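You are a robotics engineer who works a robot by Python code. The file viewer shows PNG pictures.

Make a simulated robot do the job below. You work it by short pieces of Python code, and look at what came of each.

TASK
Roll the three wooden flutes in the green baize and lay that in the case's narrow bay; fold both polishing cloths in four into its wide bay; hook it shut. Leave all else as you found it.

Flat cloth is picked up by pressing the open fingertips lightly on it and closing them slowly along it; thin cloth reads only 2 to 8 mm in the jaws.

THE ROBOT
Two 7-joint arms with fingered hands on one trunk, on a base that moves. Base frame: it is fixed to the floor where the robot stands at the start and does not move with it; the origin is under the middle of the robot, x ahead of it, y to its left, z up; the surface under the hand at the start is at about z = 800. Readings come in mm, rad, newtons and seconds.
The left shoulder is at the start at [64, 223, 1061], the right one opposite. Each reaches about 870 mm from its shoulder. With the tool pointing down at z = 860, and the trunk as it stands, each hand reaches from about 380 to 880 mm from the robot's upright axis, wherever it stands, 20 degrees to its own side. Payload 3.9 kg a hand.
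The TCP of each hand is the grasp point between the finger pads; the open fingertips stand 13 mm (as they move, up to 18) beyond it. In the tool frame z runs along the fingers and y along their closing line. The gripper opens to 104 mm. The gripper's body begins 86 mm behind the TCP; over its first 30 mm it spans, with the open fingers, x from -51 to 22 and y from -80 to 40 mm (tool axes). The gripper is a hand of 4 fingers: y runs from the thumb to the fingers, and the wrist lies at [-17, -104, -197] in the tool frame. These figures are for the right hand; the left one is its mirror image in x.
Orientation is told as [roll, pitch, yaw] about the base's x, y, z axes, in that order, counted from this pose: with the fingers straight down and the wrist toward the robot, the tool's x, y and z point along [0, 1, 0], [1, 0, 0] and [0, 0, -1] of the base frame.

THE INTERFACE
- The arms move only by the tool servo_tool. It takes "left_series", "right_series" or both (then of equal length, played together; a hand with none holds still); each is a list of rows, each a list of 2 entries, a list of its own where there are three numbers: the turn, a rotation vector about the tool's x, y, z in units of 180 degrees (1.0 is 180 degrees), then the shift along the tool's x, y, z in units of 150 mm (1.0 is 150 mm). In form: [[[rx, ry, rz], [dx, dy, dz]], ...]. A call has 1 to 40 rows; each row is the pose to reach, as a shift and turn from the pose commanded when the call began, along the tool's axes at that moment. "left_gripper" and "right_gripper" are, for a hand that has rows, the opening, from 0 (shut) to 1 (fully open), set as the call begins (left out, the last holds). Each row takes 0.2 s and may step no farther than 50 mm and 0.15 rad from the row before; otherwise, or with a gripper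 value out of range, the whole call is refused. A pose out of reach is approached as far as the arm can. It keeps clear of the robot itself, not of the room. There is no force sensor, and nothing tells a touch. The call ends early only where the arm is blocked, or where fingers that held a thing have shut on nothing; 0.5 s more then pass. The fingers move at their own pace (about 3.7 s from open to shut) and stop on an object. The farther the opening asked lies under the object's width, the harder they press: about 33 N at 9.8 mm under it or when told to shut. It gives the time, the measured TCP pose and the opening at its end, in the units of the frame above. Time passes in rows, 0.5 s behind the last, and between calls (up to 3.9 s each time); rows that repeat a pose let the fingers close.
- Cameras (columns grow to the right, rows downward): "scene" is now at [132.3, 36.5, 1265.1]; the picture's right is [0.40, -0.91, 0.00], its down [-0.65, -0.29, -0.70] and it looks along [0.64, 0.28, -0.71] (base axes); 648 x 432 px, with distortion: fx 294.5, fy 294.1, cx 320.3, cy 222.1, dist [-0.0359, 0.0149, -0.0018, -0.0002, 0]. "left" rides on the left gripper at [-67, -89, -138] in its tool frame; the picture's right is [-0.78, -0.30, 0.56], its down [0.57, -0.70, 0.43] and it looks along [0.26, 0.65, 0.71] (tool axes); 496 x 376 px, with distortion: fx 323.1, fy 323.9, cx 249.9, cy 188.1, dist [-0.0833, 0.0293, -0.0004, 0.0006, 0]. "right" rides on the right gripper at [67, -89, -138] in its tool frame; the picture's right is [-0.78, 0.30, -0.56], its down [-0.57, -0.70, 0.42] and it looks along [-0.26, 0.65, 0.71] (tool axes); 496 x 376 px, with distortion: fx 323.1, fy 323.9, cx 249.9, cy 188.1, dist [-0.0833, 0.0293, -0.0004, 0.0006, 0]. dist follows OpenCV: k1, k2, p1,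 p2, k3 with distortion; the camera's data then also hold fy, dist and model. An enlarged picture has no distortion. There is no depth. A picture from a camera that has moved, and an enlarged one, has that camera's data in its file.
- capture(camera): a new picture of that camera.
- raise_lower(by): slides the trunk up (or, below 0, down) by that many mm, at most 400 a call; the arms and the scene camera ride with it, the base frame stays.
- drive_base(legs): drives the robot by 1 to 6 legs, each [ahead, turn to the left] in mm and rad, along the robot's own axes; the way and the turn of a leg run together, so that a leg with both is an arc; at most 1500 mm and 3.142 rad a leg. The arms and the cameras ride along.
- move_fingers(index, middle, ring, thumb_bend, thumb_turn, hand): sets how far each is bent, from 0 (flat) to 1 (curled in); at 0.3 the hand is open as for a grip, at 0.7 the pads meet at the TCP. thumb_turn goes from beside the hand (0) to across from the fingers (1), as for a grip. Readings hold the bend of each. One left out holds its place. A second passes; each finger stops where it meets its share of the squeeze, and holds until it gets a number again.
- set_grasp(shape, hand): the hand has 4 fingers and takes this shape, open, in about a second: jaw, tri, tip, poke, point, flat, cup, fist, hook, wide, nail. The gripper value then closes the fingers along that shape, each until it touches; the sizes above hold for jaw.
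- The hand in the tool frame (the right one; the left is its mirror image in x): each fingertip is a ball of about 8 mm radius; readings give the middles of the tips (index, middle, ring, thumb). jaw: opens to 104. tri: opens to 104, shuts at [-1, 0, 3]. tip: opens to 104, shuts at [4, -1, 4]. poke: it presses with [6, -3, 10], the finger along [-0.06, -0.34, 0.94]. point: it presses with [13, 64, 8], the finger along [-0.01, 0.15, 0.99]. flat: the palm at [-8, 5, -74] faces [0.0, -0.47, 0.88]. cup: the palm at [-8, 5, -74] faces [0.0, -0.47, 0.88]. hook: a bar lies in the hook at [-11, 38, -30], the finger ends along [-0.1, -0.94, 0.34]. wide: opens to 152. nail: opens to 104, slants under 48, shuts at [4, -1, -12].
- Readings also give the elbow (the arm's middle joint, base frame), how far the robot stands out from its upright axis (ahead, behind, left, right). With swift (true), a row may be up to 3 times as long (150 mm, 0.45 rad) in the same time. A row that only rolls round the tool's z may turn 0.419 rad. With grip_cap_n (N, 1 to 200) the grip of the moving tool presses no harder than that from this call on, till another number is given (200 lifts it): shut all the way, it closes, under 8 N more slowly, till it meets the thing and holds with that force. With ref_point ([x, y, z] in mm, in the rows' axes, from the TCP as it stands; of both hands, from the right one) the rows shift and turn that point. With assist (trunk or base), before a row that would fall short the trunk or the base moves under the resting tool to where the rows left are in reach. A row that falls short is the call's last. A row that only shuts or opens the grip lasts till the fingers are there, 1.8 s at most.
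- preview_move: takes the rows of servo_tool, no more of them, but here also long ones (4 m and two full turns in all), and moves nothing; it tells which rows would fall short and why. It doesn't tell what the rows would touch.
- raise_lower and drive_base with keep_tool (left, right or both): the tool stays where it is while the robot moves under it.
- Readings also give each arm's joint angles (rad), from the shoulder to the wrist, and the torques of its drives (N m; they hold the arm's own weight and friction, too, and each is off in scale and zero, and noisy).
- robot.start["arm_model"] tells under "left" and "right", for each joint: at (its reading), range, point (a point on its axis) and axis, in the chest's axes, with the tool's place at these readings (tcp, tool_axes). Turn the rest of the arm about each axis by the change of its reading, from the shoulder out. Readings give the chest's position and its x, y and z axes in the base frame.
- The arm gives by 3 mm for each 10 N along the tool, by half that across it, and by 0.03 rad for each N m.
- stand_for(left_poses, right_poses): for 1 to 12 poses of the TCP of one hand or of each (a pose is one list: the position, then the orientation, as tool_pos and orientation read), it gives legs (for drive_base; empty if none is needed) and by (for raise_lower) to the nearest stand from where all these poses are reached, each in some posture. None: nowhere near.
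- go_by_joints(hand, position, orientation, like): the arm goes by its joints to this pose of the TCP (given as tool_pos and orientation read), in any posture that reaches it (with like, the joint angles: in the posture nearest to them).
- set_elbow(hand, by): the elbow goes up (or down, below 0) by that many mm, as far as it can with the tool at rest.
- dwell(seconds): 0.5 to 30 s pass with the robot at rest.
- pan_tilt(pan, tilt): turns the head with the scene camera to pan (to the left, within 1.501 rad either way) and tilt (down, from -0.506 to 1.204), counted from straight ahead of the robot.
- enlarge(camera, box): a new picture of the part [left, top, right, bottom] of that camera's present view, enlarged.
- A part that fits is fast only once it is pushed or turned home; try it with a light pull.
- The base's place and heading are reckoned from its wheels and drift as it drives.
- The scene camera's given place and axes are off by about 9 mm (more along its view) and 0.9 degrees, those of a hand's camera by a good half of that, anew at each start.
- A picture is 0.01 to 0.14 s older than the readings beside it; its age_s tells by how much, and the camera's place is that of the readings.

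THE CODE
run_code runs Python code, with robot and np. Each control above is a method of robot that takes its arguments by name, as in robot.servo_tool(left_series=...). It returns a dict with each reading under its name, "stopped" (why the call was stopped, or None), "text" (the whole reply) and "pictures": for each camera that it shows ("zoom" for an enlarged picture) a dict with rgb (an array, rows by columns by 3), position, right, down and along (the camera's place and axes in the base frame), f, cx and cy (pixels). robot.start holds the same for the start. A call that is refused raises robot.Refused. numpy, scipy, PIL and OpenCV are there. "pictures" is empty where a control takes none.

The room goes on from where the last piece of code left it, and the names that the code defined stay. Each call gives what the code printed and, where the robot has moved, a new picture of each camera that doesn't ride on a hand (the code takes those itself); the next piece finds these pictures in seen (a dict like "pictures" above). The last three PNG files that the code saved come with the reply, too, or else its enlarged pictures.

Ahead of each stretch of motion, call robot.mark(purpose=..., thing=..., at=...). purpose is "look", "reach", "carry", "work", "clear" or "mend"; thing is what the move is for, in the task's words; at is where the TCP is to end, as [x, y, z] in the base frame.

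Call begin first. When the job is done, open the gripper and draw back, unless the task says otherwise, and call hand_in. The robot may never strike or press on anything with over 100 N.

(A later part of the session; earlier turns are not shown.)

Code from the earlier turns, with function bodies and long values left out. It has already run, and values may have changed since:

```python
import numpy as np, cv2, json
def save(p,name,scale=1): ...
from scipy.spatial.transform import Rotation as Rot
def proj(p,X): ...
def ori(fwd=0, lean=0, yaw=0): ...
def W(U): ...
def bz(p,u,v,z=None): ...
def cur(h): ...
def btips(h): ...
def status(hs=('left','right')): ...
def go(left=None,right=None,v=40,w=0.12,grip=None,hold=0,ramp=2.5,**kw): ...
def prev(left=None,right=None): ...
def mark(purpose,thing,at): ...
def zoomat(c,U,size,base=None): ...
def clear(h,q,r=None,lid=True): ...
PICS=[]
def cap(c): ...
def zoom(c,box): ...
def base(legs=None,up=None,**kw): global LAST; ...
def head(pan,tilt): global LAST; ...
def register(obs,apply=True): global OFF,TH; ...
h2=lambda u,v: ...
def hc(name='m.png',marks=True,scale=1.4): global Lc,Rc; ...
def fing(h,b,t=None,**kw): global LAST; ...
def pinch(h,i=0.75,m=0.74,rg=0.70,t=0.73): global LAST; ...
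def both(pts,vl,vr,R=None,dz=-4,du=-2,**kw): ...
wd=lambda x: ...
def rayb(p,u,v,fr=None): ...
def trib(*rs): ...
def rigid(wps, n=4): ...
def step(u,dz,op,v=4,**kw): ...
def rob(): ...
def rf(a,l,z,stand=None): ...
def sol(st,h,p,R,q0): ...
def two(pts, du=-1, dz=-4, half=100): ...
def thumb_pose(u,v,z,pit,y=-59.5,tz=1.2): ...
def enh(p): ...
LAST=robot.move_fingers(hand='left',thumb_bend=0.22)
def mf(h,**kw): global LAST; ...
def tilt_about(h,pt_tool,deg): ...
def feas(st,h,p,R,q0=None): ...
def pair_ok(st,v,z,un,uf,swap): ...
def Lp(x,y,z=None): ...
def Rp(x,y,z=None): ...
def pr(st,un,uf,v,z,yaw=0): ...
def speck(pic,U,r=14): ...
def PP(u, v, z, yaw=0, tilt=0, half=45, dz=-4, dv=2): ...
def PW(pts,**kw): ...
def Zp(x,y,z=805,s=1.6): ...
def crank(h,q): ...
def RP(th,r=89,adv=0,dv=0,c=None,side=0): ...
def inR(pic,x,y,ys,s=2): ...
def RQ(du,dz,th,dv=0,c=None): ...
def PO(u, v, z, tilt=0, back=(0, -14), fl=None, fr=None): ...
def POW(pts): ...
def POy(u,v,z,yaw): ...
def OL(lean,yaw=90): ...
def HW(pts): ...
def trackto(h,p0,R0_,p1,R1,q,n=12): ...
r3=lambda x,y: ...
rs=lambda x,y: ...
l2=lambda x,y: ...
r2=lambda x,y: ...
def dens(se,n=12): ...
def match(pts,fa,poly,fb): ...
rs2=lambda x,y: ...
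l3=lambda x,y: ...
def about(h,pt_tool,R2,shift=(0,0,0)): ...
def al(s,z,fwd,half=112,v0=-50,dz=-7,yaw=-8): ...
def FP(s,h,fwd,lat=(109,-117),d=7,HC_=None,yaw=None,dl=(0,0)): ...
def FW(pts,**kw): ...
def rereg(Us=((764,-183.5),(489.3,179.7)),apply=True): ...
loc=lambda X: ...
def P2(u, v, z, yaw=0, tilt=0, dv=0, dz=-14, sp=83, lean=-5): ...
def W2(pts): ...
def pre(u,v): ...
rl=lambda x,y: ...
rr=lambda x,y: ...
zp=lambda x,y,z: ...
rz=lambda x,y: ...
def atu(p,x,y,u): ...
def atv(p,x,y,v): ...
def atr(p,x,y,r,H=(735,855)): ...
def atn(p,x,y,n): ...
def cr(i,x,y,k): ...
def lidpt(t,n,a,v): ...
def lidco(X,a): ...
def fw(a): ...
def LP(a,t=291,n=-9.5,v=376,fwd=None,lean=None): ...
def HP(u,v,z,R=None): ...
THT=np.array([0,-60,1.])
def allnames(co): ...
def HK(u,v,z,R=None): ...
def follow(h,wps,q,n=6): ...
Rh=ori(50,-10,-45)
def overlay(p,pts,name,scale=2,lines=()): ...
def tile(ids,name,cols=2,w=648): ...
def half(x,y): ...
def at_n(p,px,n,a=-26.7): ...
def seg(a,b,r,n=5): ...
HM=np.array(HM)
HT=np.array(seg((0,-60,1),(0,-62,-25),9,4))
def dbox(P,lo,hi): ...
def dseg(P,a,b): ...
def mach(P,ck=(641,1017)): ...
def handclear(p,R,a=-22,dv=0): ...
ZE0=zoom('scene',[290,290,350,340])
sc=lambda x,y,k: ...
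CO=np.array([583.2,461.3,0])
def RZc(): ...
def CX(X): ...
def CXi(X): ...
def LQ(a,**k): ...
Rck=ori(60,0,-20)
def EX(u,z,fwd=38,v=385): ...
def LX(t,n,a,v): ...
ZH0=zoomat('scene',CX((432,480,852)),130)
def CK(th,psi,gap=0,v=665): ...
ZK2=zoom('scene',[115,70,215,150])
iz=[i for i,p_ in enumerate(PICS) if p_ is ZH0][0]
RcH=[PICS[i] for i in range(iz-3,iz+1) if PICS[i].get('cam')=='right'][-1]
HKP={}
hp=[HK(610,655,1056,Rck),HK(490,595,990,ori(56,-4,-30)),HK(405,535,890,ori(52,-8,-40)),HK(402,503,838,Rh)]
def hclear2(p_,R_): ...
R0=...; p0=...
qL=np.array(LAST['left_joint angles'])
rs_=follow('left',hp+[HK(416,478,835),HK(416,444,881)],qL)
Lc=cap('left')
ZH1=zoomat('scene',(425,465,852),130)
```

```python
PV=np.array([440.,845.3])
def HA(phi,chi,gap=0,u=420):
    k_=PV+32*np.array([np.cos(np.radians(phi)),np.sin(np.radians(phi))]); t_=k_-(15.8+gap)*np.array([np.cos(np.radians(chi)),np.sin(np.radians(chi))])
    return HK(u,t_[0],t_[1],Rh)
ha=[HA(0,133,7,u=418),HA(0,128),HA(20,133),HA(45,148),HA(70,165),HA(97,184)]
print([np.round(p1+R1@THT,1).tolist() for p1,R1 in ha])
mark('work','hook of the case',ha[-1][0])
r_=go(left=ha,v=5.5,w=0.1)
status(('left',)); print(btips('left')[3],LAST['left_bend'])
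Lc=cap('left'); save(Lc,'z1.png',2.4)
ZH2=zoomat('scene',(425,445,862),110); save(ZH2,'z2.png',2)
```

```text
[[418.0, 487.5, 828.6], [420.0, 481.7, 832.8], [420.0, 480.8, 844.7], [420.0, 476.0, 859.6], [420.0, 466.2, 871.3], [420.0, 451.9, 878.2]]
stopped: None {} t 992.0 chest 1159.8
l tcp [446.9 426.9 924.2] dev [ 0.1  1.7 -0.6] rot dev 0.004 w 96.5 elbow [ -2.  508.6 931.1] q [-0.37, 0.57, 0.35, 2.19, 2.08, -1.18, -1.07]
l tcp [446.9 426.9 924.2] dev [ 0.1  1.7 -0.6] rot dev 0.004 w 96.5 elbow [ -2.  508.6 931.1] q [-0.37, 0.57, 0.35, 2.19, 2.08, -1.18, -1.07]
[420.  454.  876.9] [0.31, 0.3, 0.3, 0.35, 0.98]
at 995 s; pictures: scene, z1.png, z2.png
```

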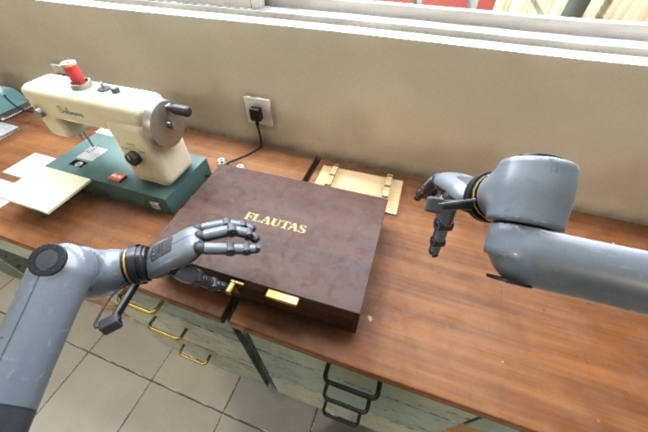

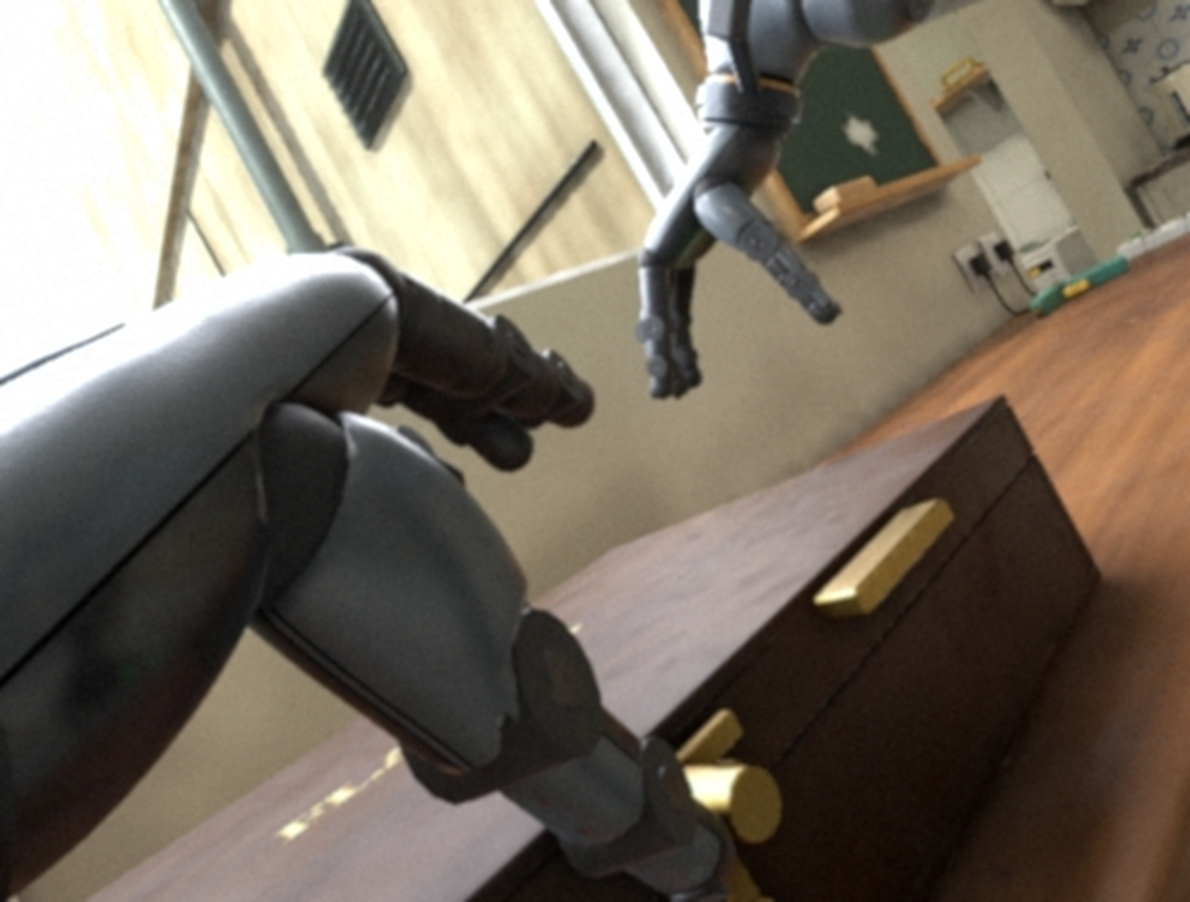

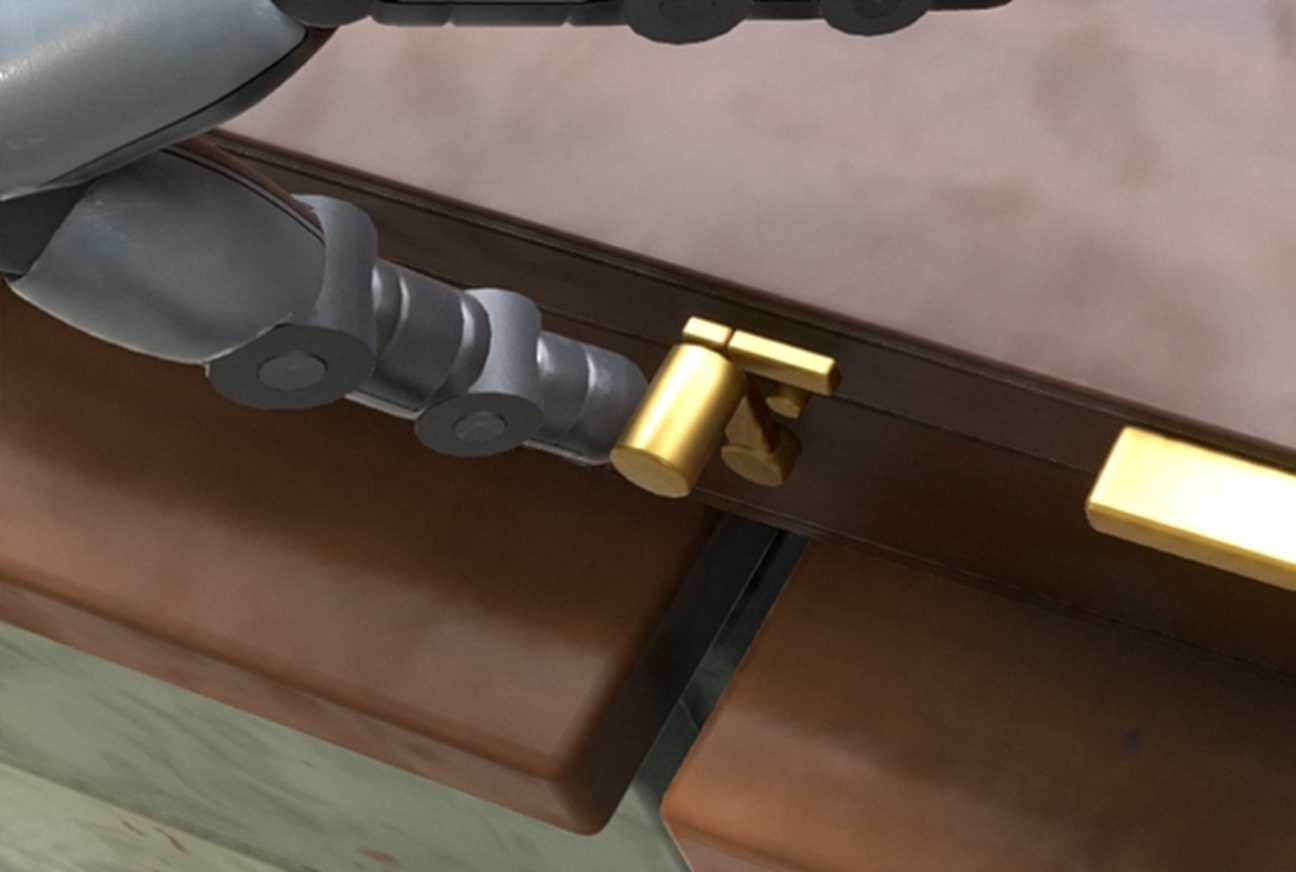

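```python
def hookang(Zs,kpx,ppx):
    k_=atu(Zs,*kpx,413.7+0.9); p_=atu(Zs,*ppx,433.8); return k_,p_
k0,p0_=hookang(ZH1,half(621,504),half(815,464)); print(np.round(k0,1),np.round(p0_,1),np.degrees(np.arctan2((k0-p0_)[2],(k0-p0_)[1])))
k1,p1_=hookang(ZH2,half(650,472),half(753,465)); print(np.round(k1,1),np.round(p1_,1),np.degrees(np.arctan2((k1-p1_)[2],(k1-p1_)[1])))
print('knob by two cameras',trib(rayb(ZH2,*half(650,472)),rayb(Lc,*sc(757,803,2.4))))
print('torques',LAST['left_joint torques'])
Lz=zoom('left',[265,280,345,376]); save(Lz,'z1.png',2)
Z3=zoomat('scene',(428,432,865),45); save(Z3,'z2.png',2)
```

```text
[414.6 469.2 838.4] [433.8 436.2 841.4] -5.194428907734806
[414.6 435.5 872.5] [433.8 436.3 840. ] 91.4100728997661
knob by two cameras (array([414.3, 434.5, 877.2]), [1.7, 1.7])
torques [4.2, 6.47, 4.29, 7.26, 1.15, 0.16, 0.15]
at 998 s; pictures: z1.png, z2.png
```

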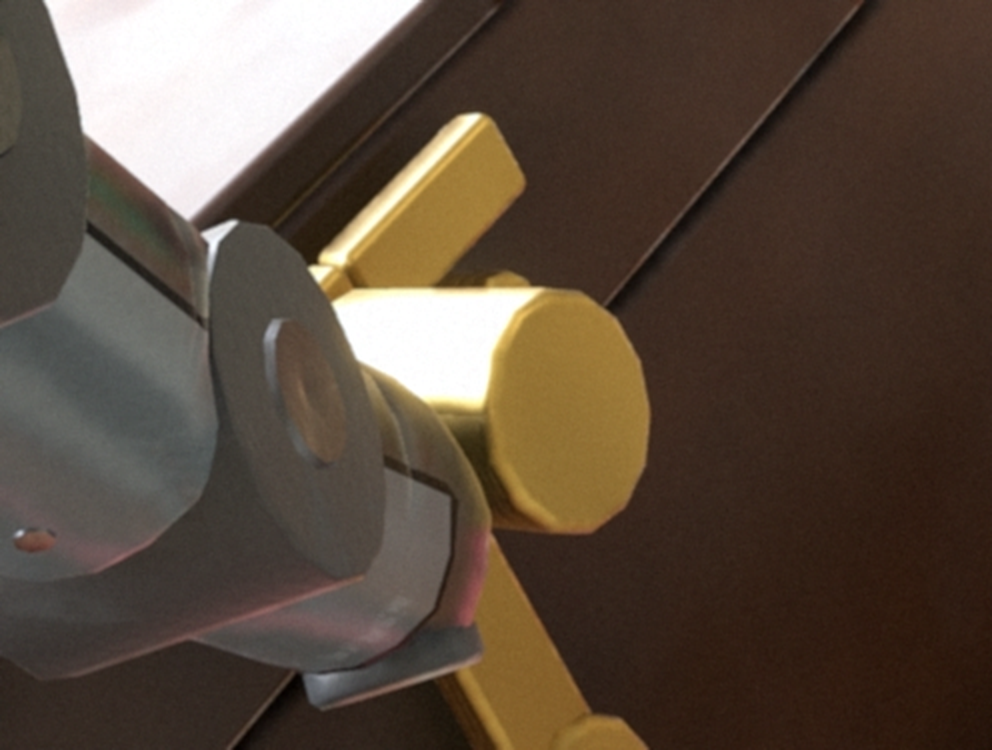

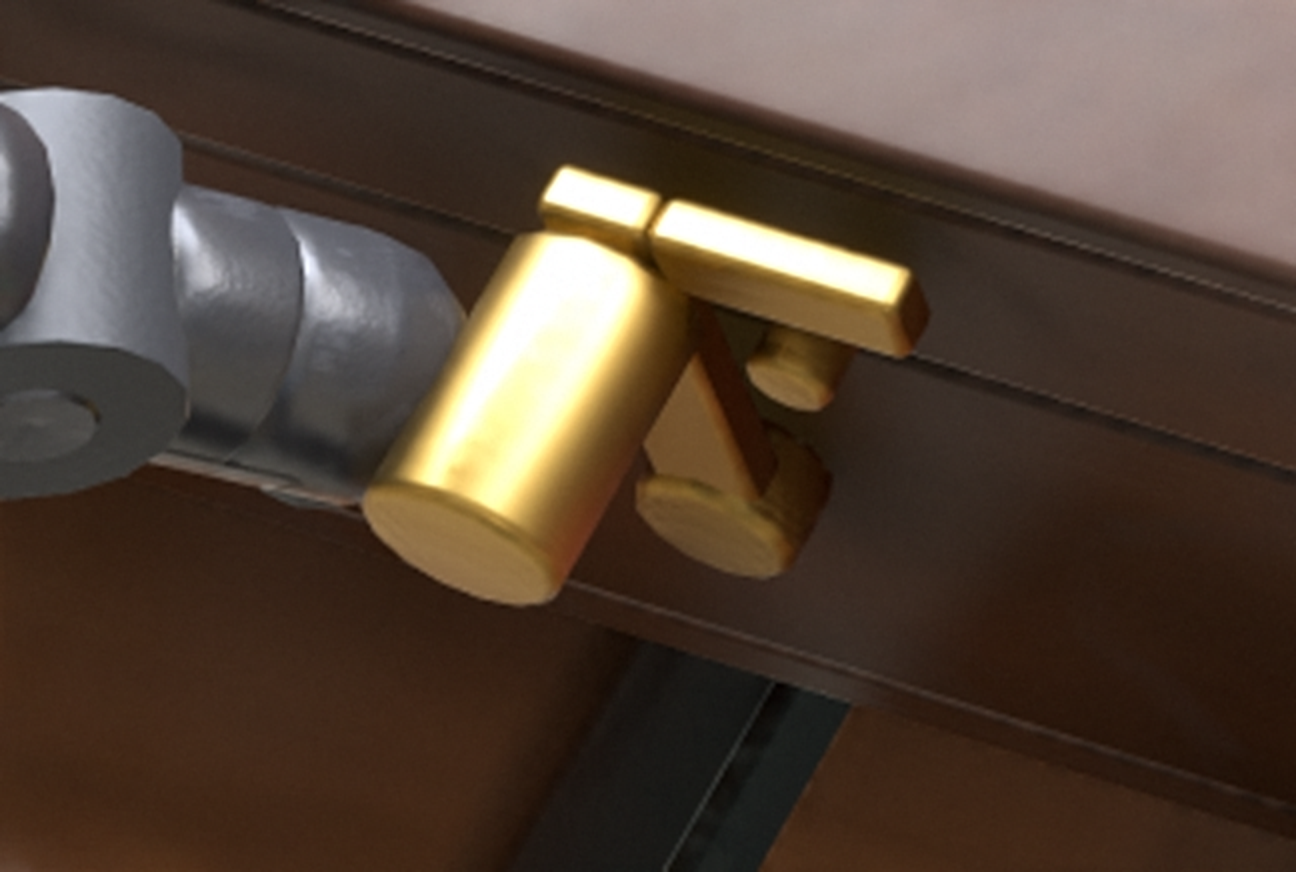

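```python
T0=np.array(LAST['left_joint torques'])
tgt=HK(420,447.8,877.5,Rh)
mark('work','hook of the case',tgt[0])
r_=go(left=[tgt],v=2,w=0.1)
status(('left',)); print(btips('left')[3],LAST['left_bend'],np.round(np.array(LAST['left_joint torques'])-T0,2))
Z4=zoomat('scene',(428,432,865),45); save(Z4,'z2.png',2)
```

```text
stopped: None {} t 999.3 chest 1159.9
l tcp [446.6 425.3 924.1] dev [-0.3  4.1  0. ] rot dev 0.006 w 93.7 elbow [ -1.9 509.5 931. ] q [-0.37, 0.57, 0.34, 2.2, 2.07, -1.18, -1.06]
l tcp [446.6 425.3 924.1] dev [-0.3  4.1  0. ] rot dev 0.006 w 93.7 elbow [ -1.9 509.5 931. ] q [-0.37, 0.57, 0.34, 2.2, 2.07, -1.18, -1.06]
[420.1 451.9 878.4] [0.31, 0.3, 0.3, 0.38, 0.98] [-0.3  0.2 -1.8  0.2  0.2 -0.1  0.1]
at 1001 s; pictures: scene, z2.png
```

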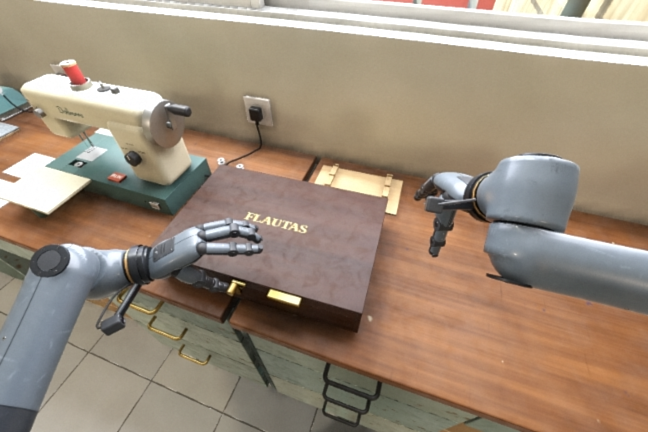

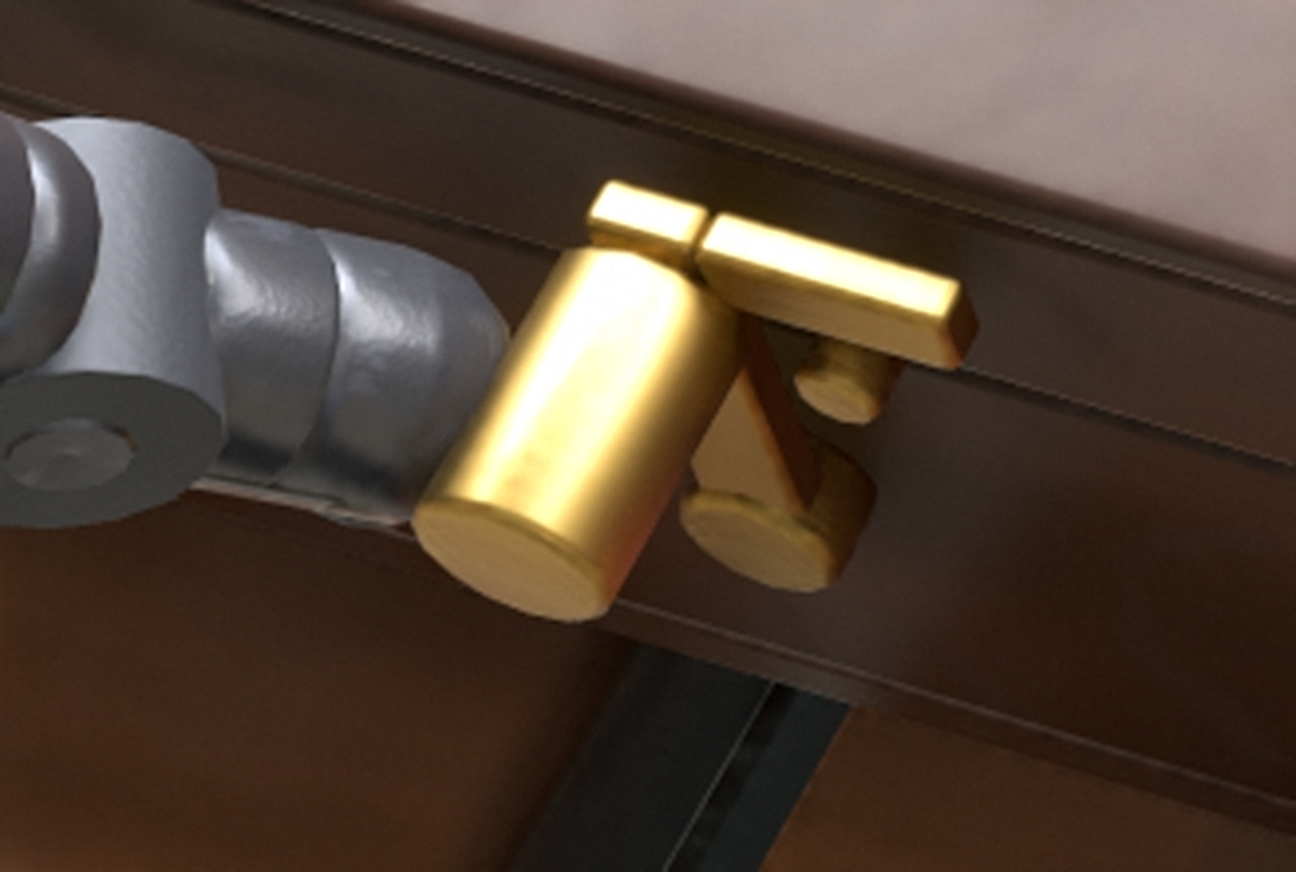

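```python
lout=[HK(408,468,880,Rh),HK(385,515,905,Rh),HK(372,570,950,ori(48,-8,-42))]
mark('clear','hook of the case',lout[-1][0])
r_=go(left=lout,v=25,w=0.1)
status(('left',))
Z5=zoomat('scene',(428,430,865),60); save(Z5,'z2.png',1.5)
ZF=zoom('scene',[135,150,405,340]); save(ZF,'z1.png',2)
```

```text
stopped: None {} t 1003.0 chest 1159.9
l tcp [401.5 544.2 994.8] dev [ 0.1  0.5 -0.5] rot dev 0.006 w 100.4 elbow [-17.3 539.8 961.2] q [-0.4, 0.68, 0.72, 2.09, 2.28, -1.37, -0.98]
l tcp [401.5 544.2 994.8] dev [ 0.1  0.5 -0.5] rot dev 0.006 w 100.4 elbow [-17.3 539.8 961.2] q [-0.4, 0.68, 0.72, 2.09, 2.28, -1.37, -0.98]
at 1005 s; pictures: scene, z2.png, z1.png
```

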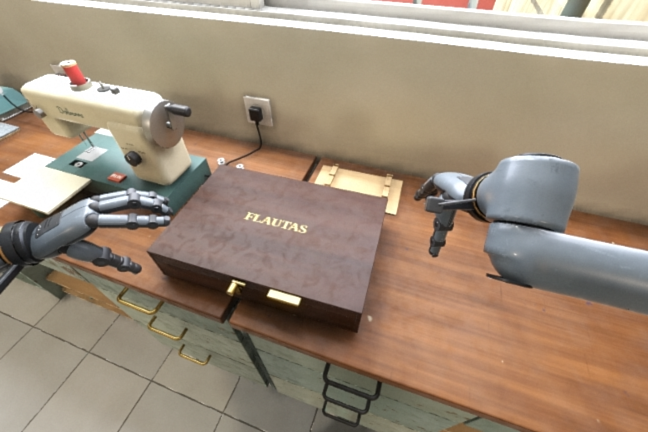

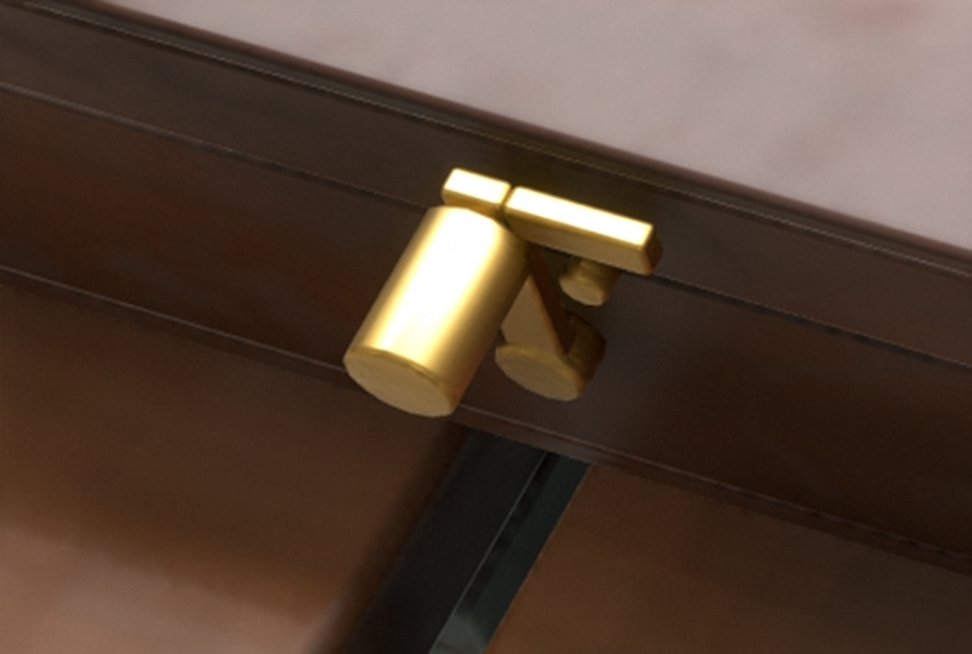

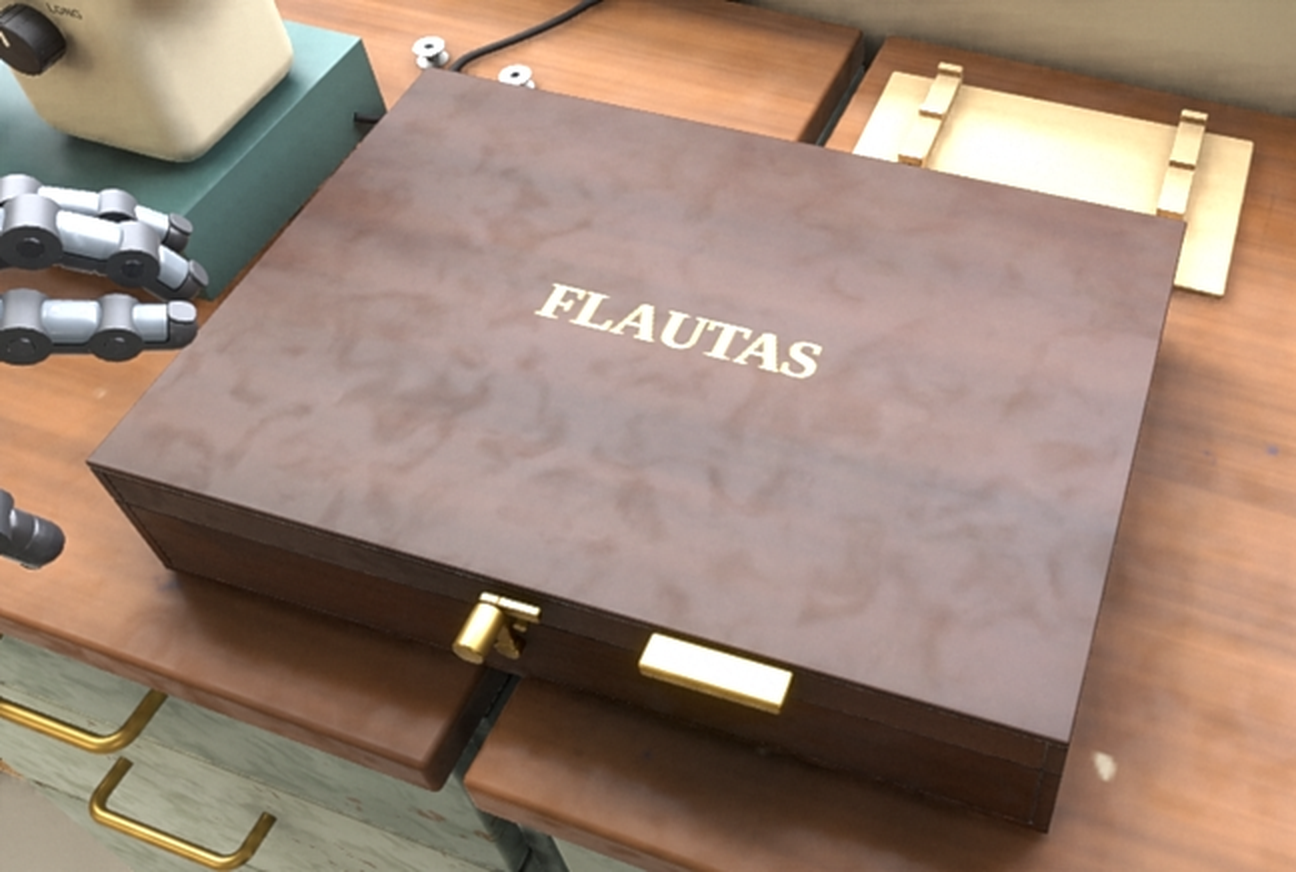

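```python
FRb0=bz(ZE0,416,376,797); FRb=bz(ZF,*half(1047,832),797); FLb=bz(ZF,*half(168,568),797); print('FR foot',np.round(FRb,1),'was',np.round(FRb0,1),'moved',np.round(np.linalg.norm(FRb-FRb0),1),'FL foot',np.round(FLb,1))
Cn=[bz(ZF,*half(*px),882) for px in ((88,461),(1068,742),(1186,223),(424,68))]; print(np.round(Cn,1)); cc=np.mean(Cn,0); print('centre',np.round(cc,1),'was about',CO+[1.5,0,0])
ang=np.degrees(np.arctan2(-(Cn[0]-Cn[1])[0],(Cn[0]-Cn[1])[1])); print('angle',ang, np.degrees(np.arctan2((Cn[2]-Cn[1])[1],(Cn[2]-Cn[1])[0])))
Rb=ori(48,0,60); wallv=np.interp(595,[Cn[1][0],Cn[2][0]],[Cn[1][1],Cn[2][1]]); print('wall v',wallv)
bp=[HK(580,120,900,ori(30,2,42)),HK(592,160,848,ori(46,0,57)),HK(594,wallv-24,834,Rb)]
bend_=HK(584,wallv-8+42,834,Rb)
def hclearR(p_,R_,dv=0):
    M=np.vstack([HM,HT]).copy(); M[:,0]*=-1; P=p_+M[:,:3]@R_.T; r=M[:,3]
    return {'case':round(float(np.min(dbox(P[:len(HM)],(445,wallv+dv,797),(745,650,883))-r[:len(HM)]))),'bench':round(float(np.min(P[:,2]-797-r)))}
p0,R0=cur('right')
for p1,R1 in bp:
    rv=Rot.from_matrix(R0.T@R1).as_rotvec(); print([hclearR(p0+(p1-p0)*s_,R0@Rot.from_rotvec(rv*s_).as_matrix()) for s_ in (.5,1)],round(np.linalg.norm(np.array(p1)+R1@[-17,-104,-197]-[187,-71,1160]))); p0,R0=p1,R1
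print(hclearR(*bend_,dv=42))
qR=np.array(LAST['right_joint angles'])
for q,e,mg in follow('right',bp+[bend_],qR): print(np.round(q,2).tolist(),round(e,1),round(mg,2),clear('right',q,None,False))
prev(right=bp+[bend_])
```

```text
FR foot [452.7 194.7 797. ] was [434.6 242.  797. ] moved 50.7 FL foot [434.9 631.7 797. ]
[[436.9 634.4 882. ]
 [454.4 195.  882. ]
 [746.7 206.6 882. ]
 [728.4 647.7 882. ]]
centre [591.6 420.9 882. ] was about [584.7 461.3   0. ]
angle 2.2819450659067737 2.262552865330446
wall v 200.59741998164435
[{'case': 76, 'bench': 123}, {'case': 67, 'bench': 94}] 337
[{'case': 54, 'bench': 68}, {'case': 41, 'bench': 42}] 392
[{'case': 35, 'bench': 35}, {'case': 30, 'bench': 28}] 412
{'case': 16, 'bench': 28}
[0.35, 1.17, -0.84, 2.3, 0.02, -0.58, 1.13] 0.0 0.22 {'case': 219, 'bench': 151, 'wall': 384}
[0.13, 0.85, -0.71, 1.96, -0.5, -0.0, 1.2] 0.0 0.55 {'case': 169, 'bench': 48, 'wall': 373}
[0.13, 0.77, -0.72, 1.89, -0.45, 0.08, 1.09] 0.0 0.62 {'case': 152, 'bench': 31, 'wall': 367}
[0.21, 0.65, -0.82, 1.86, -0.44, -0.04, 1.04] 0.0 0.65 {'case': 100, 'bench': 33, 'wall': 377}
every row is in reach
right fingertips at the last pose, as now bent (base frame): [[459.0, 506.0, 921.0], [482.0, 504.0, 921.0], [505.0, 497.0, 923.0], [457.0, 424.0, 834.0]]
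at 1008 s; pictures: scene
```

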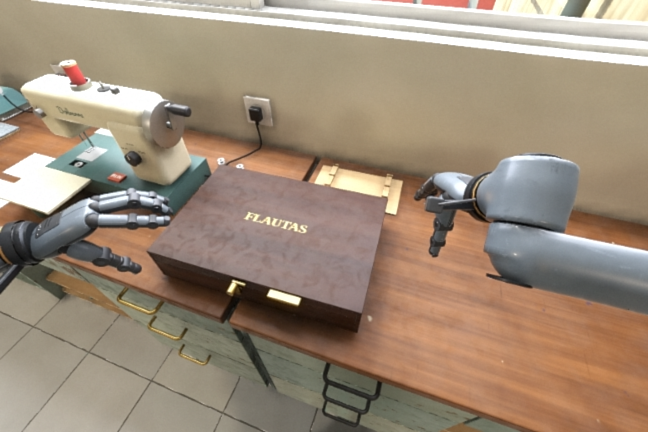

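```python
for o_ in ((38,0,55),(36,0,45),(35,-10,50),(36,10,40),(35,0,38)):
    Rb=ori(*o_); bp=[HK(582,125,905,ori(o_[0]*.62,o_[1]*.6+2,15+(o_[2]-15)*.6)),HK(592,160,858,ori(o_[0]-2,o_[1],o_[2]-3)),HK(594,wallv-24,842,Rb)]; bend_=HK(584,wallv-8+42,842,Rb)
    rs_=follow('right',bp+[bend_],qR); print(o_,np.round(Rb[1],2),hclearR(*bend_,dv=42),[(round(q[5],2),round(mg,2),clear('right',q,None,False)['bench']) for q,e,mg in rs_])
```

```text
(38, 0, 55) [0.6 0.7 0.5] {'case': 11, 'bench': 36} [(np.float64(-0.84), np.float64(0.2), 168), (np.float64(-0.32), np.float64(0.43), 89), (np.float64(-0.24), np.float64(0.51), 68), (np.float64(-0.37), np.float64(0.55), 72)]
(36, 0, 45) [0.7 0.6 0.4] {'case': 8, 'bench': 36} [(np.float64(-0.98), np.float64(0.21), 144), (np.float64(-0.58), np.float64(0.39), 99), (np.float64(-0.48), np.float64(0.47), 76), (np.float64(-0.59), np.float64(0.53), 80)]
(35, -10, 50) [0.7 0.6 0.3] {'case': 4, 'bench': 36} [(np.float64(-1.06), np.float64(0.21), 135), (np.float64(-0.68), np.float64(0.37), 103), (np.float64(-0.58), np.float64(0.45), 78), (np.float64(-0.68), np.float64(0.53), 81)]
(36, 10, 40) [0.7 0.5 0.5] {'case': 11, 'bench': 36} [(np.float64(-0.91), np.float64(0.21), 153), (np.float64(-0.46), np.float64(0.41), 95), (np.float64(-0.37), np.float64(0.49), 74), (np.float64(-0.5), np.float64(0.54), 78)]
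(35, 0, 38) [0.8 0.5 0.3] {'case': 6, 'bench': 36} [(np.float64(-1.07), np.float64(0.21), 130), (np.float64(-0.73), np.float64(0.38), 101), (np.float64(-0.62), np.float64(0.45), 81), (np.float64(-0.72), np.float64(0.53), 77)]
at 1008 s; pictures: none, as the robot has not moved
```

```python
Rb=ori(40,0,55)
bp=[HK(582,125,905,ori(25,2,39)),HK(592,160,858,ori(38,0,52)),HK(596,wallv-22,840,Rb)]
bend_=HK(585,wallv-8+46,840,Rb)
mark('reach','case',bp[-1][0])
r_=go(right=bp,v=28,w=0.12)
assert r_['stopped'] is None if isinstance(r_,dict) else True
mark('mend','case (back to where it stood)',bend_[0])
r_=go(right=[HK(596,wallv-8,840,Rb),bend_],v=6,w=0.1)
status(('right',)); print(btips('right')[3],LAST['right_bend'])
ZF2=zoom('scene',[125,145,395,335]); save(ZF2,'z1.png',2)
```

```text
stopped: None {} t 1010.5 chest 1161.1
r tcp [621.4 217.4 878.8] dev [-0.6  1.7 -0.5] rot dev 0.003 w 97.2 elbow [ 339.5 -256.7  988. ] q [0.34, 0.92, -0.92, 1.94, -0.55, -0.17, 1.4]
stopped: None {} t 1013.6 chest 1159.4
r tcp [612.  273.8 878.2] dev [ 1.  -2.  -1.1] rot dev 0.008 w 96.7 elbow [ 375.6 -221.8  984.1] q [0.5, 0.83, -1.08, 1.9, -0.53, -0.32, 1.41]
r tcp [612.  273.8 878.2] dev [ 1.  -2.  -1.1] rot dev 0.008 w 96.7 elbow [ 375.6 -221.8  984.1] q [0.5, 0.83, -1.08, 1.9, -0.53, -0.32, 1.41]
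[586.2 236.4 839.2] [0.3, 0.3, 0.3, 0.35, 0.97]
at 1014 s; pictures: scene, z1.png
```

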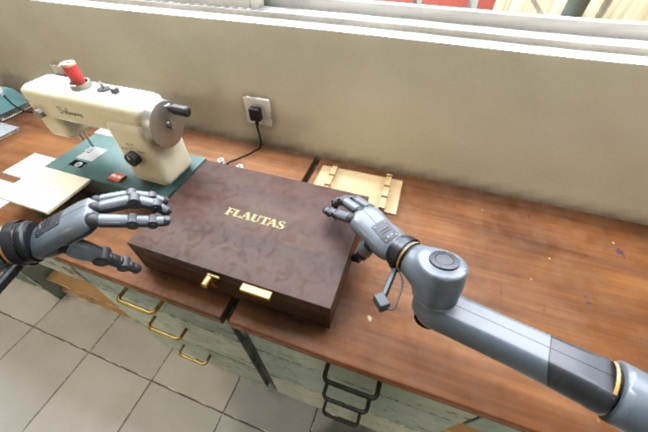

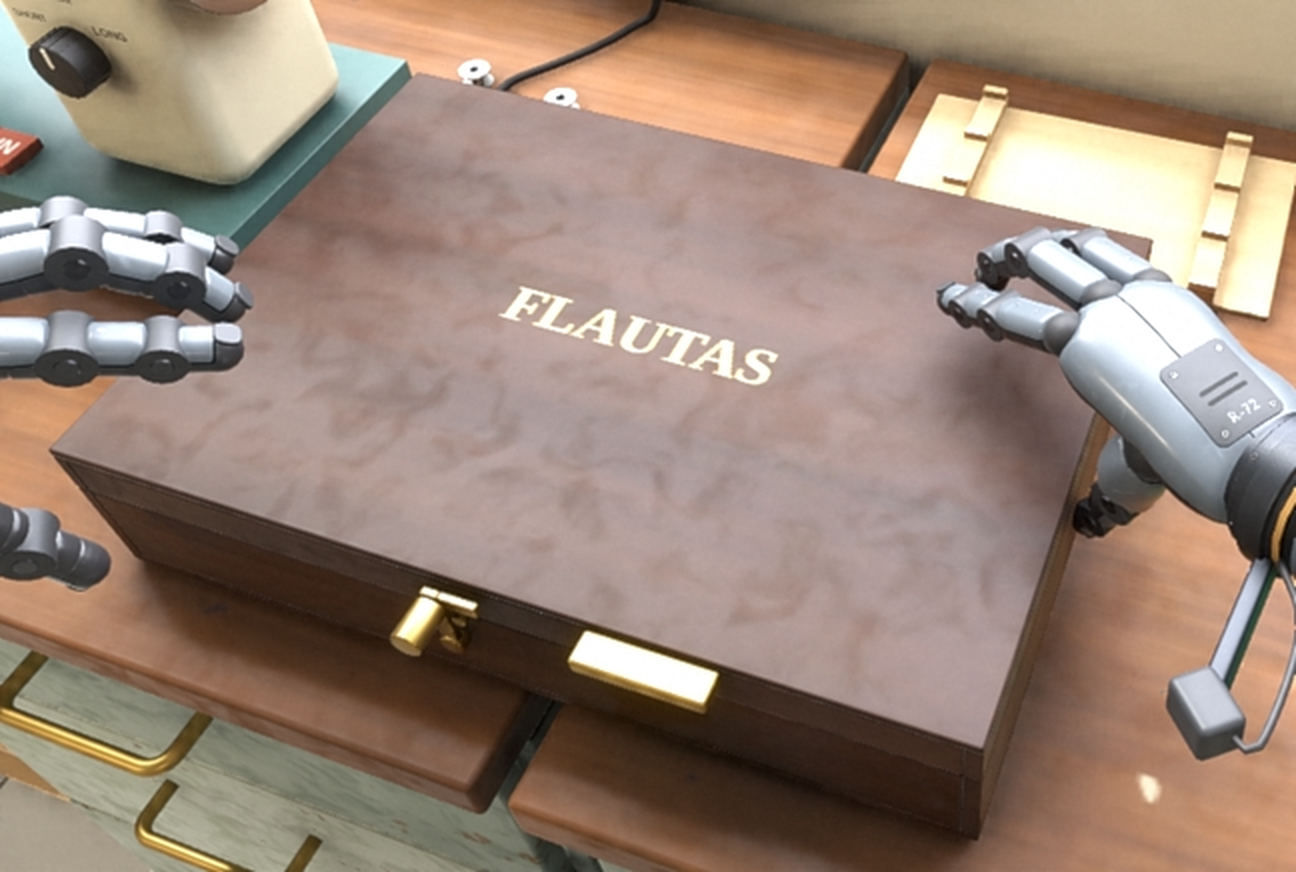

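```python
rc_=[HK(580,195,860,Rb),HK(575,120,960,ori(22,0,45))]
mark('clear','case',rc_[-1][0])
r_=go(right=rc_,v=28,w=0.11,grip={'right':104})
status()
Cn=[bz(ZF2,*half(*px),882) for px in ((50,451),(982,749),(1153,240),(416,73))]; print(np.round(Cn,1),'centre',np.round(np.mean(Cn,0),1))
print('FR foot',np.round(bz(ZF2,*half(977,840),797),1),'was',np.round(FRb0,1))
Z6=zoomat('scene',(425,478,862),70); save(Z6,'z1.png',1.3)
Z7=zoom('scene',[20,50,215,190]); save(Z7,'z2.png',2)
p_=cap('scene'); save(p_,'s.png',2)
```

```text
stopped: None {} t 1017.0 chest 1159.1
r tcp [613.1 159.8 982.8] dev [-1.   0.7 -0.6] rot dev 0.003 w 101.5 elbow [ 386.5 -297.2 1179.9] q [1.03, 1.46, -1.32, 2.4, 0.32, -0.61, 1.29]
l tcp [400.8 544.  994.5] dev [-0.5  0.3 -0.8] rot dev 0.006 w 100.4 elbow [-17.5 538.9 959.9] q [-0.4, 0.68, 0.73, 2.09, 2.28, -1.37, -0.98]
r tcp [613.1 159.8 982.8] dev [-1.   0.7 -0.6] rot dev 0.003 w 101.5 elbow [ 386.5 -297.2 1179.9] q [1.03, 1.46, -1.32, 2.4, 0.32, -0.61, 1.29]
[[439.  682.4 882. ]
 [443.7 243.1 882. ]
 [737.  245.3 882. ]
 [732.5 686.4 882. ]] centre [588.1 464.3 882. ]
FR foot [442.2 242.4 797. ] was [434.6 242.  797. ]
at 1017 s; pictures: scene, z1.png, z2.png, s.png
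```

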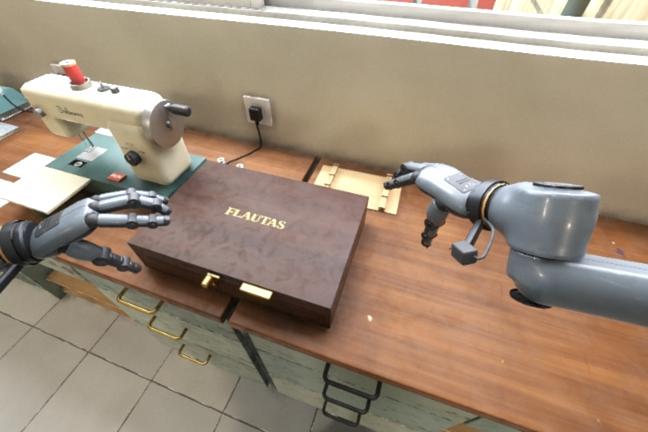

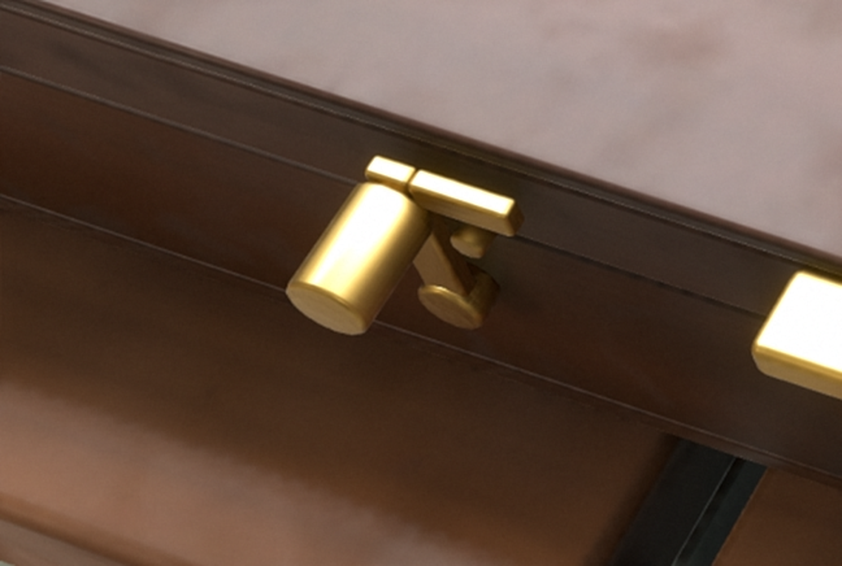

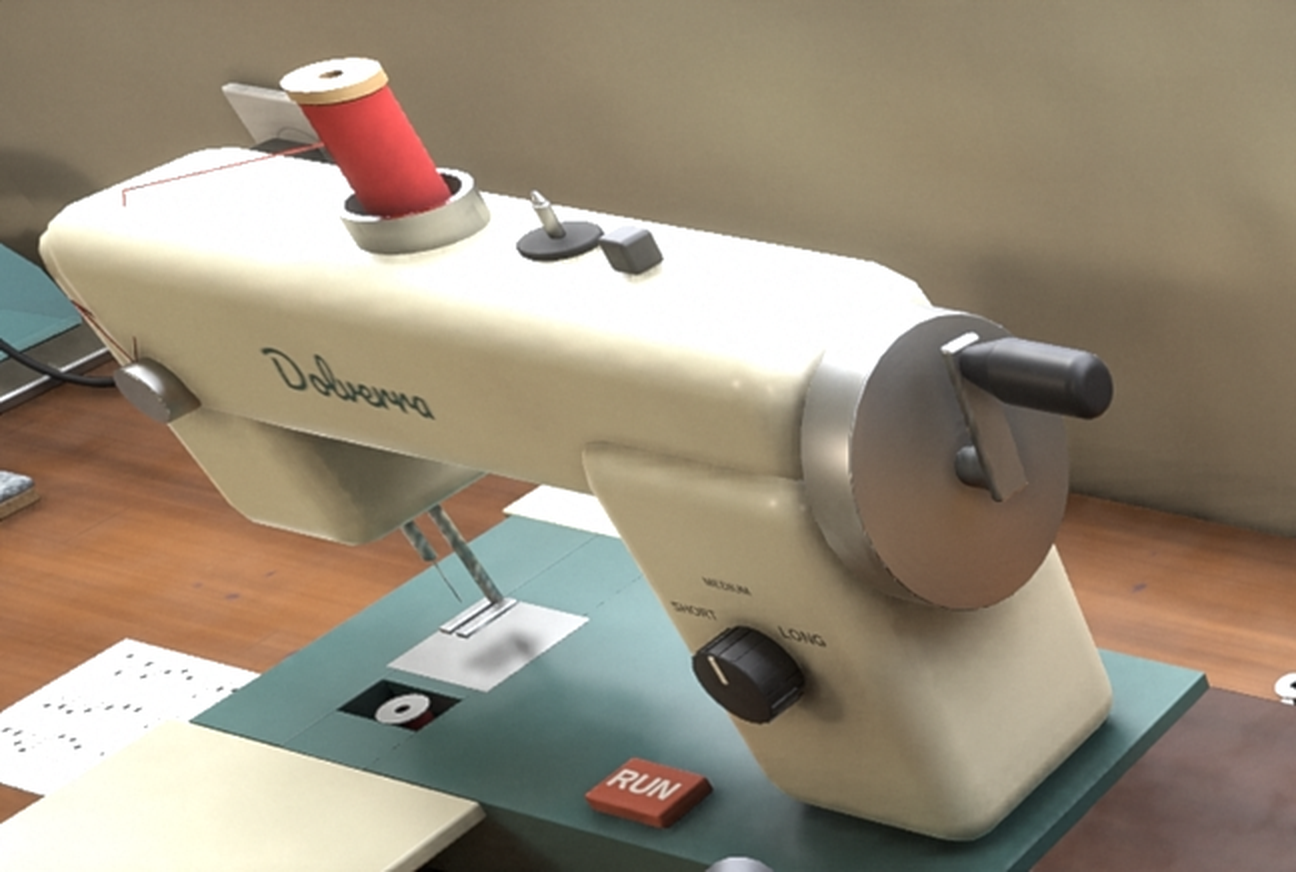

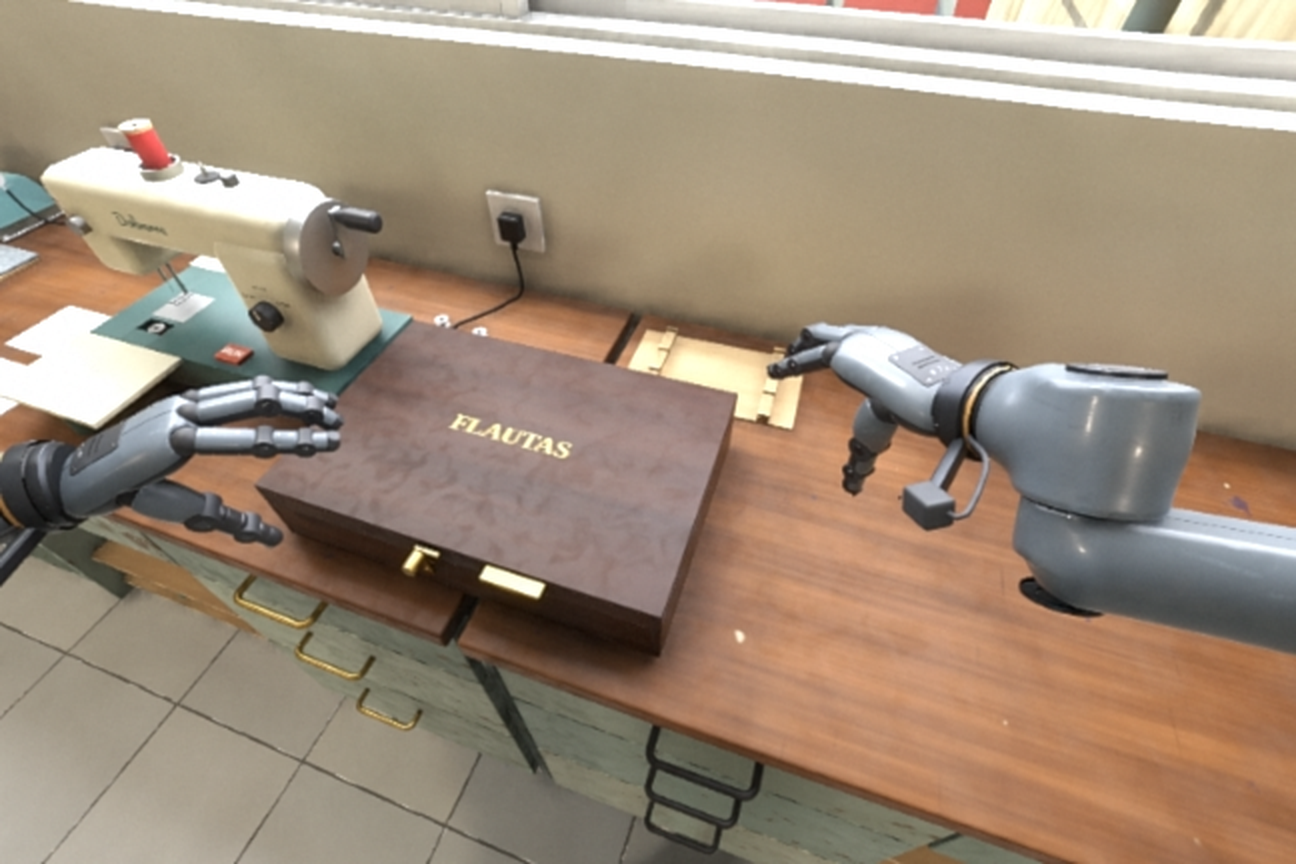

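Request:
hand_in()

```text
Handed in.
```

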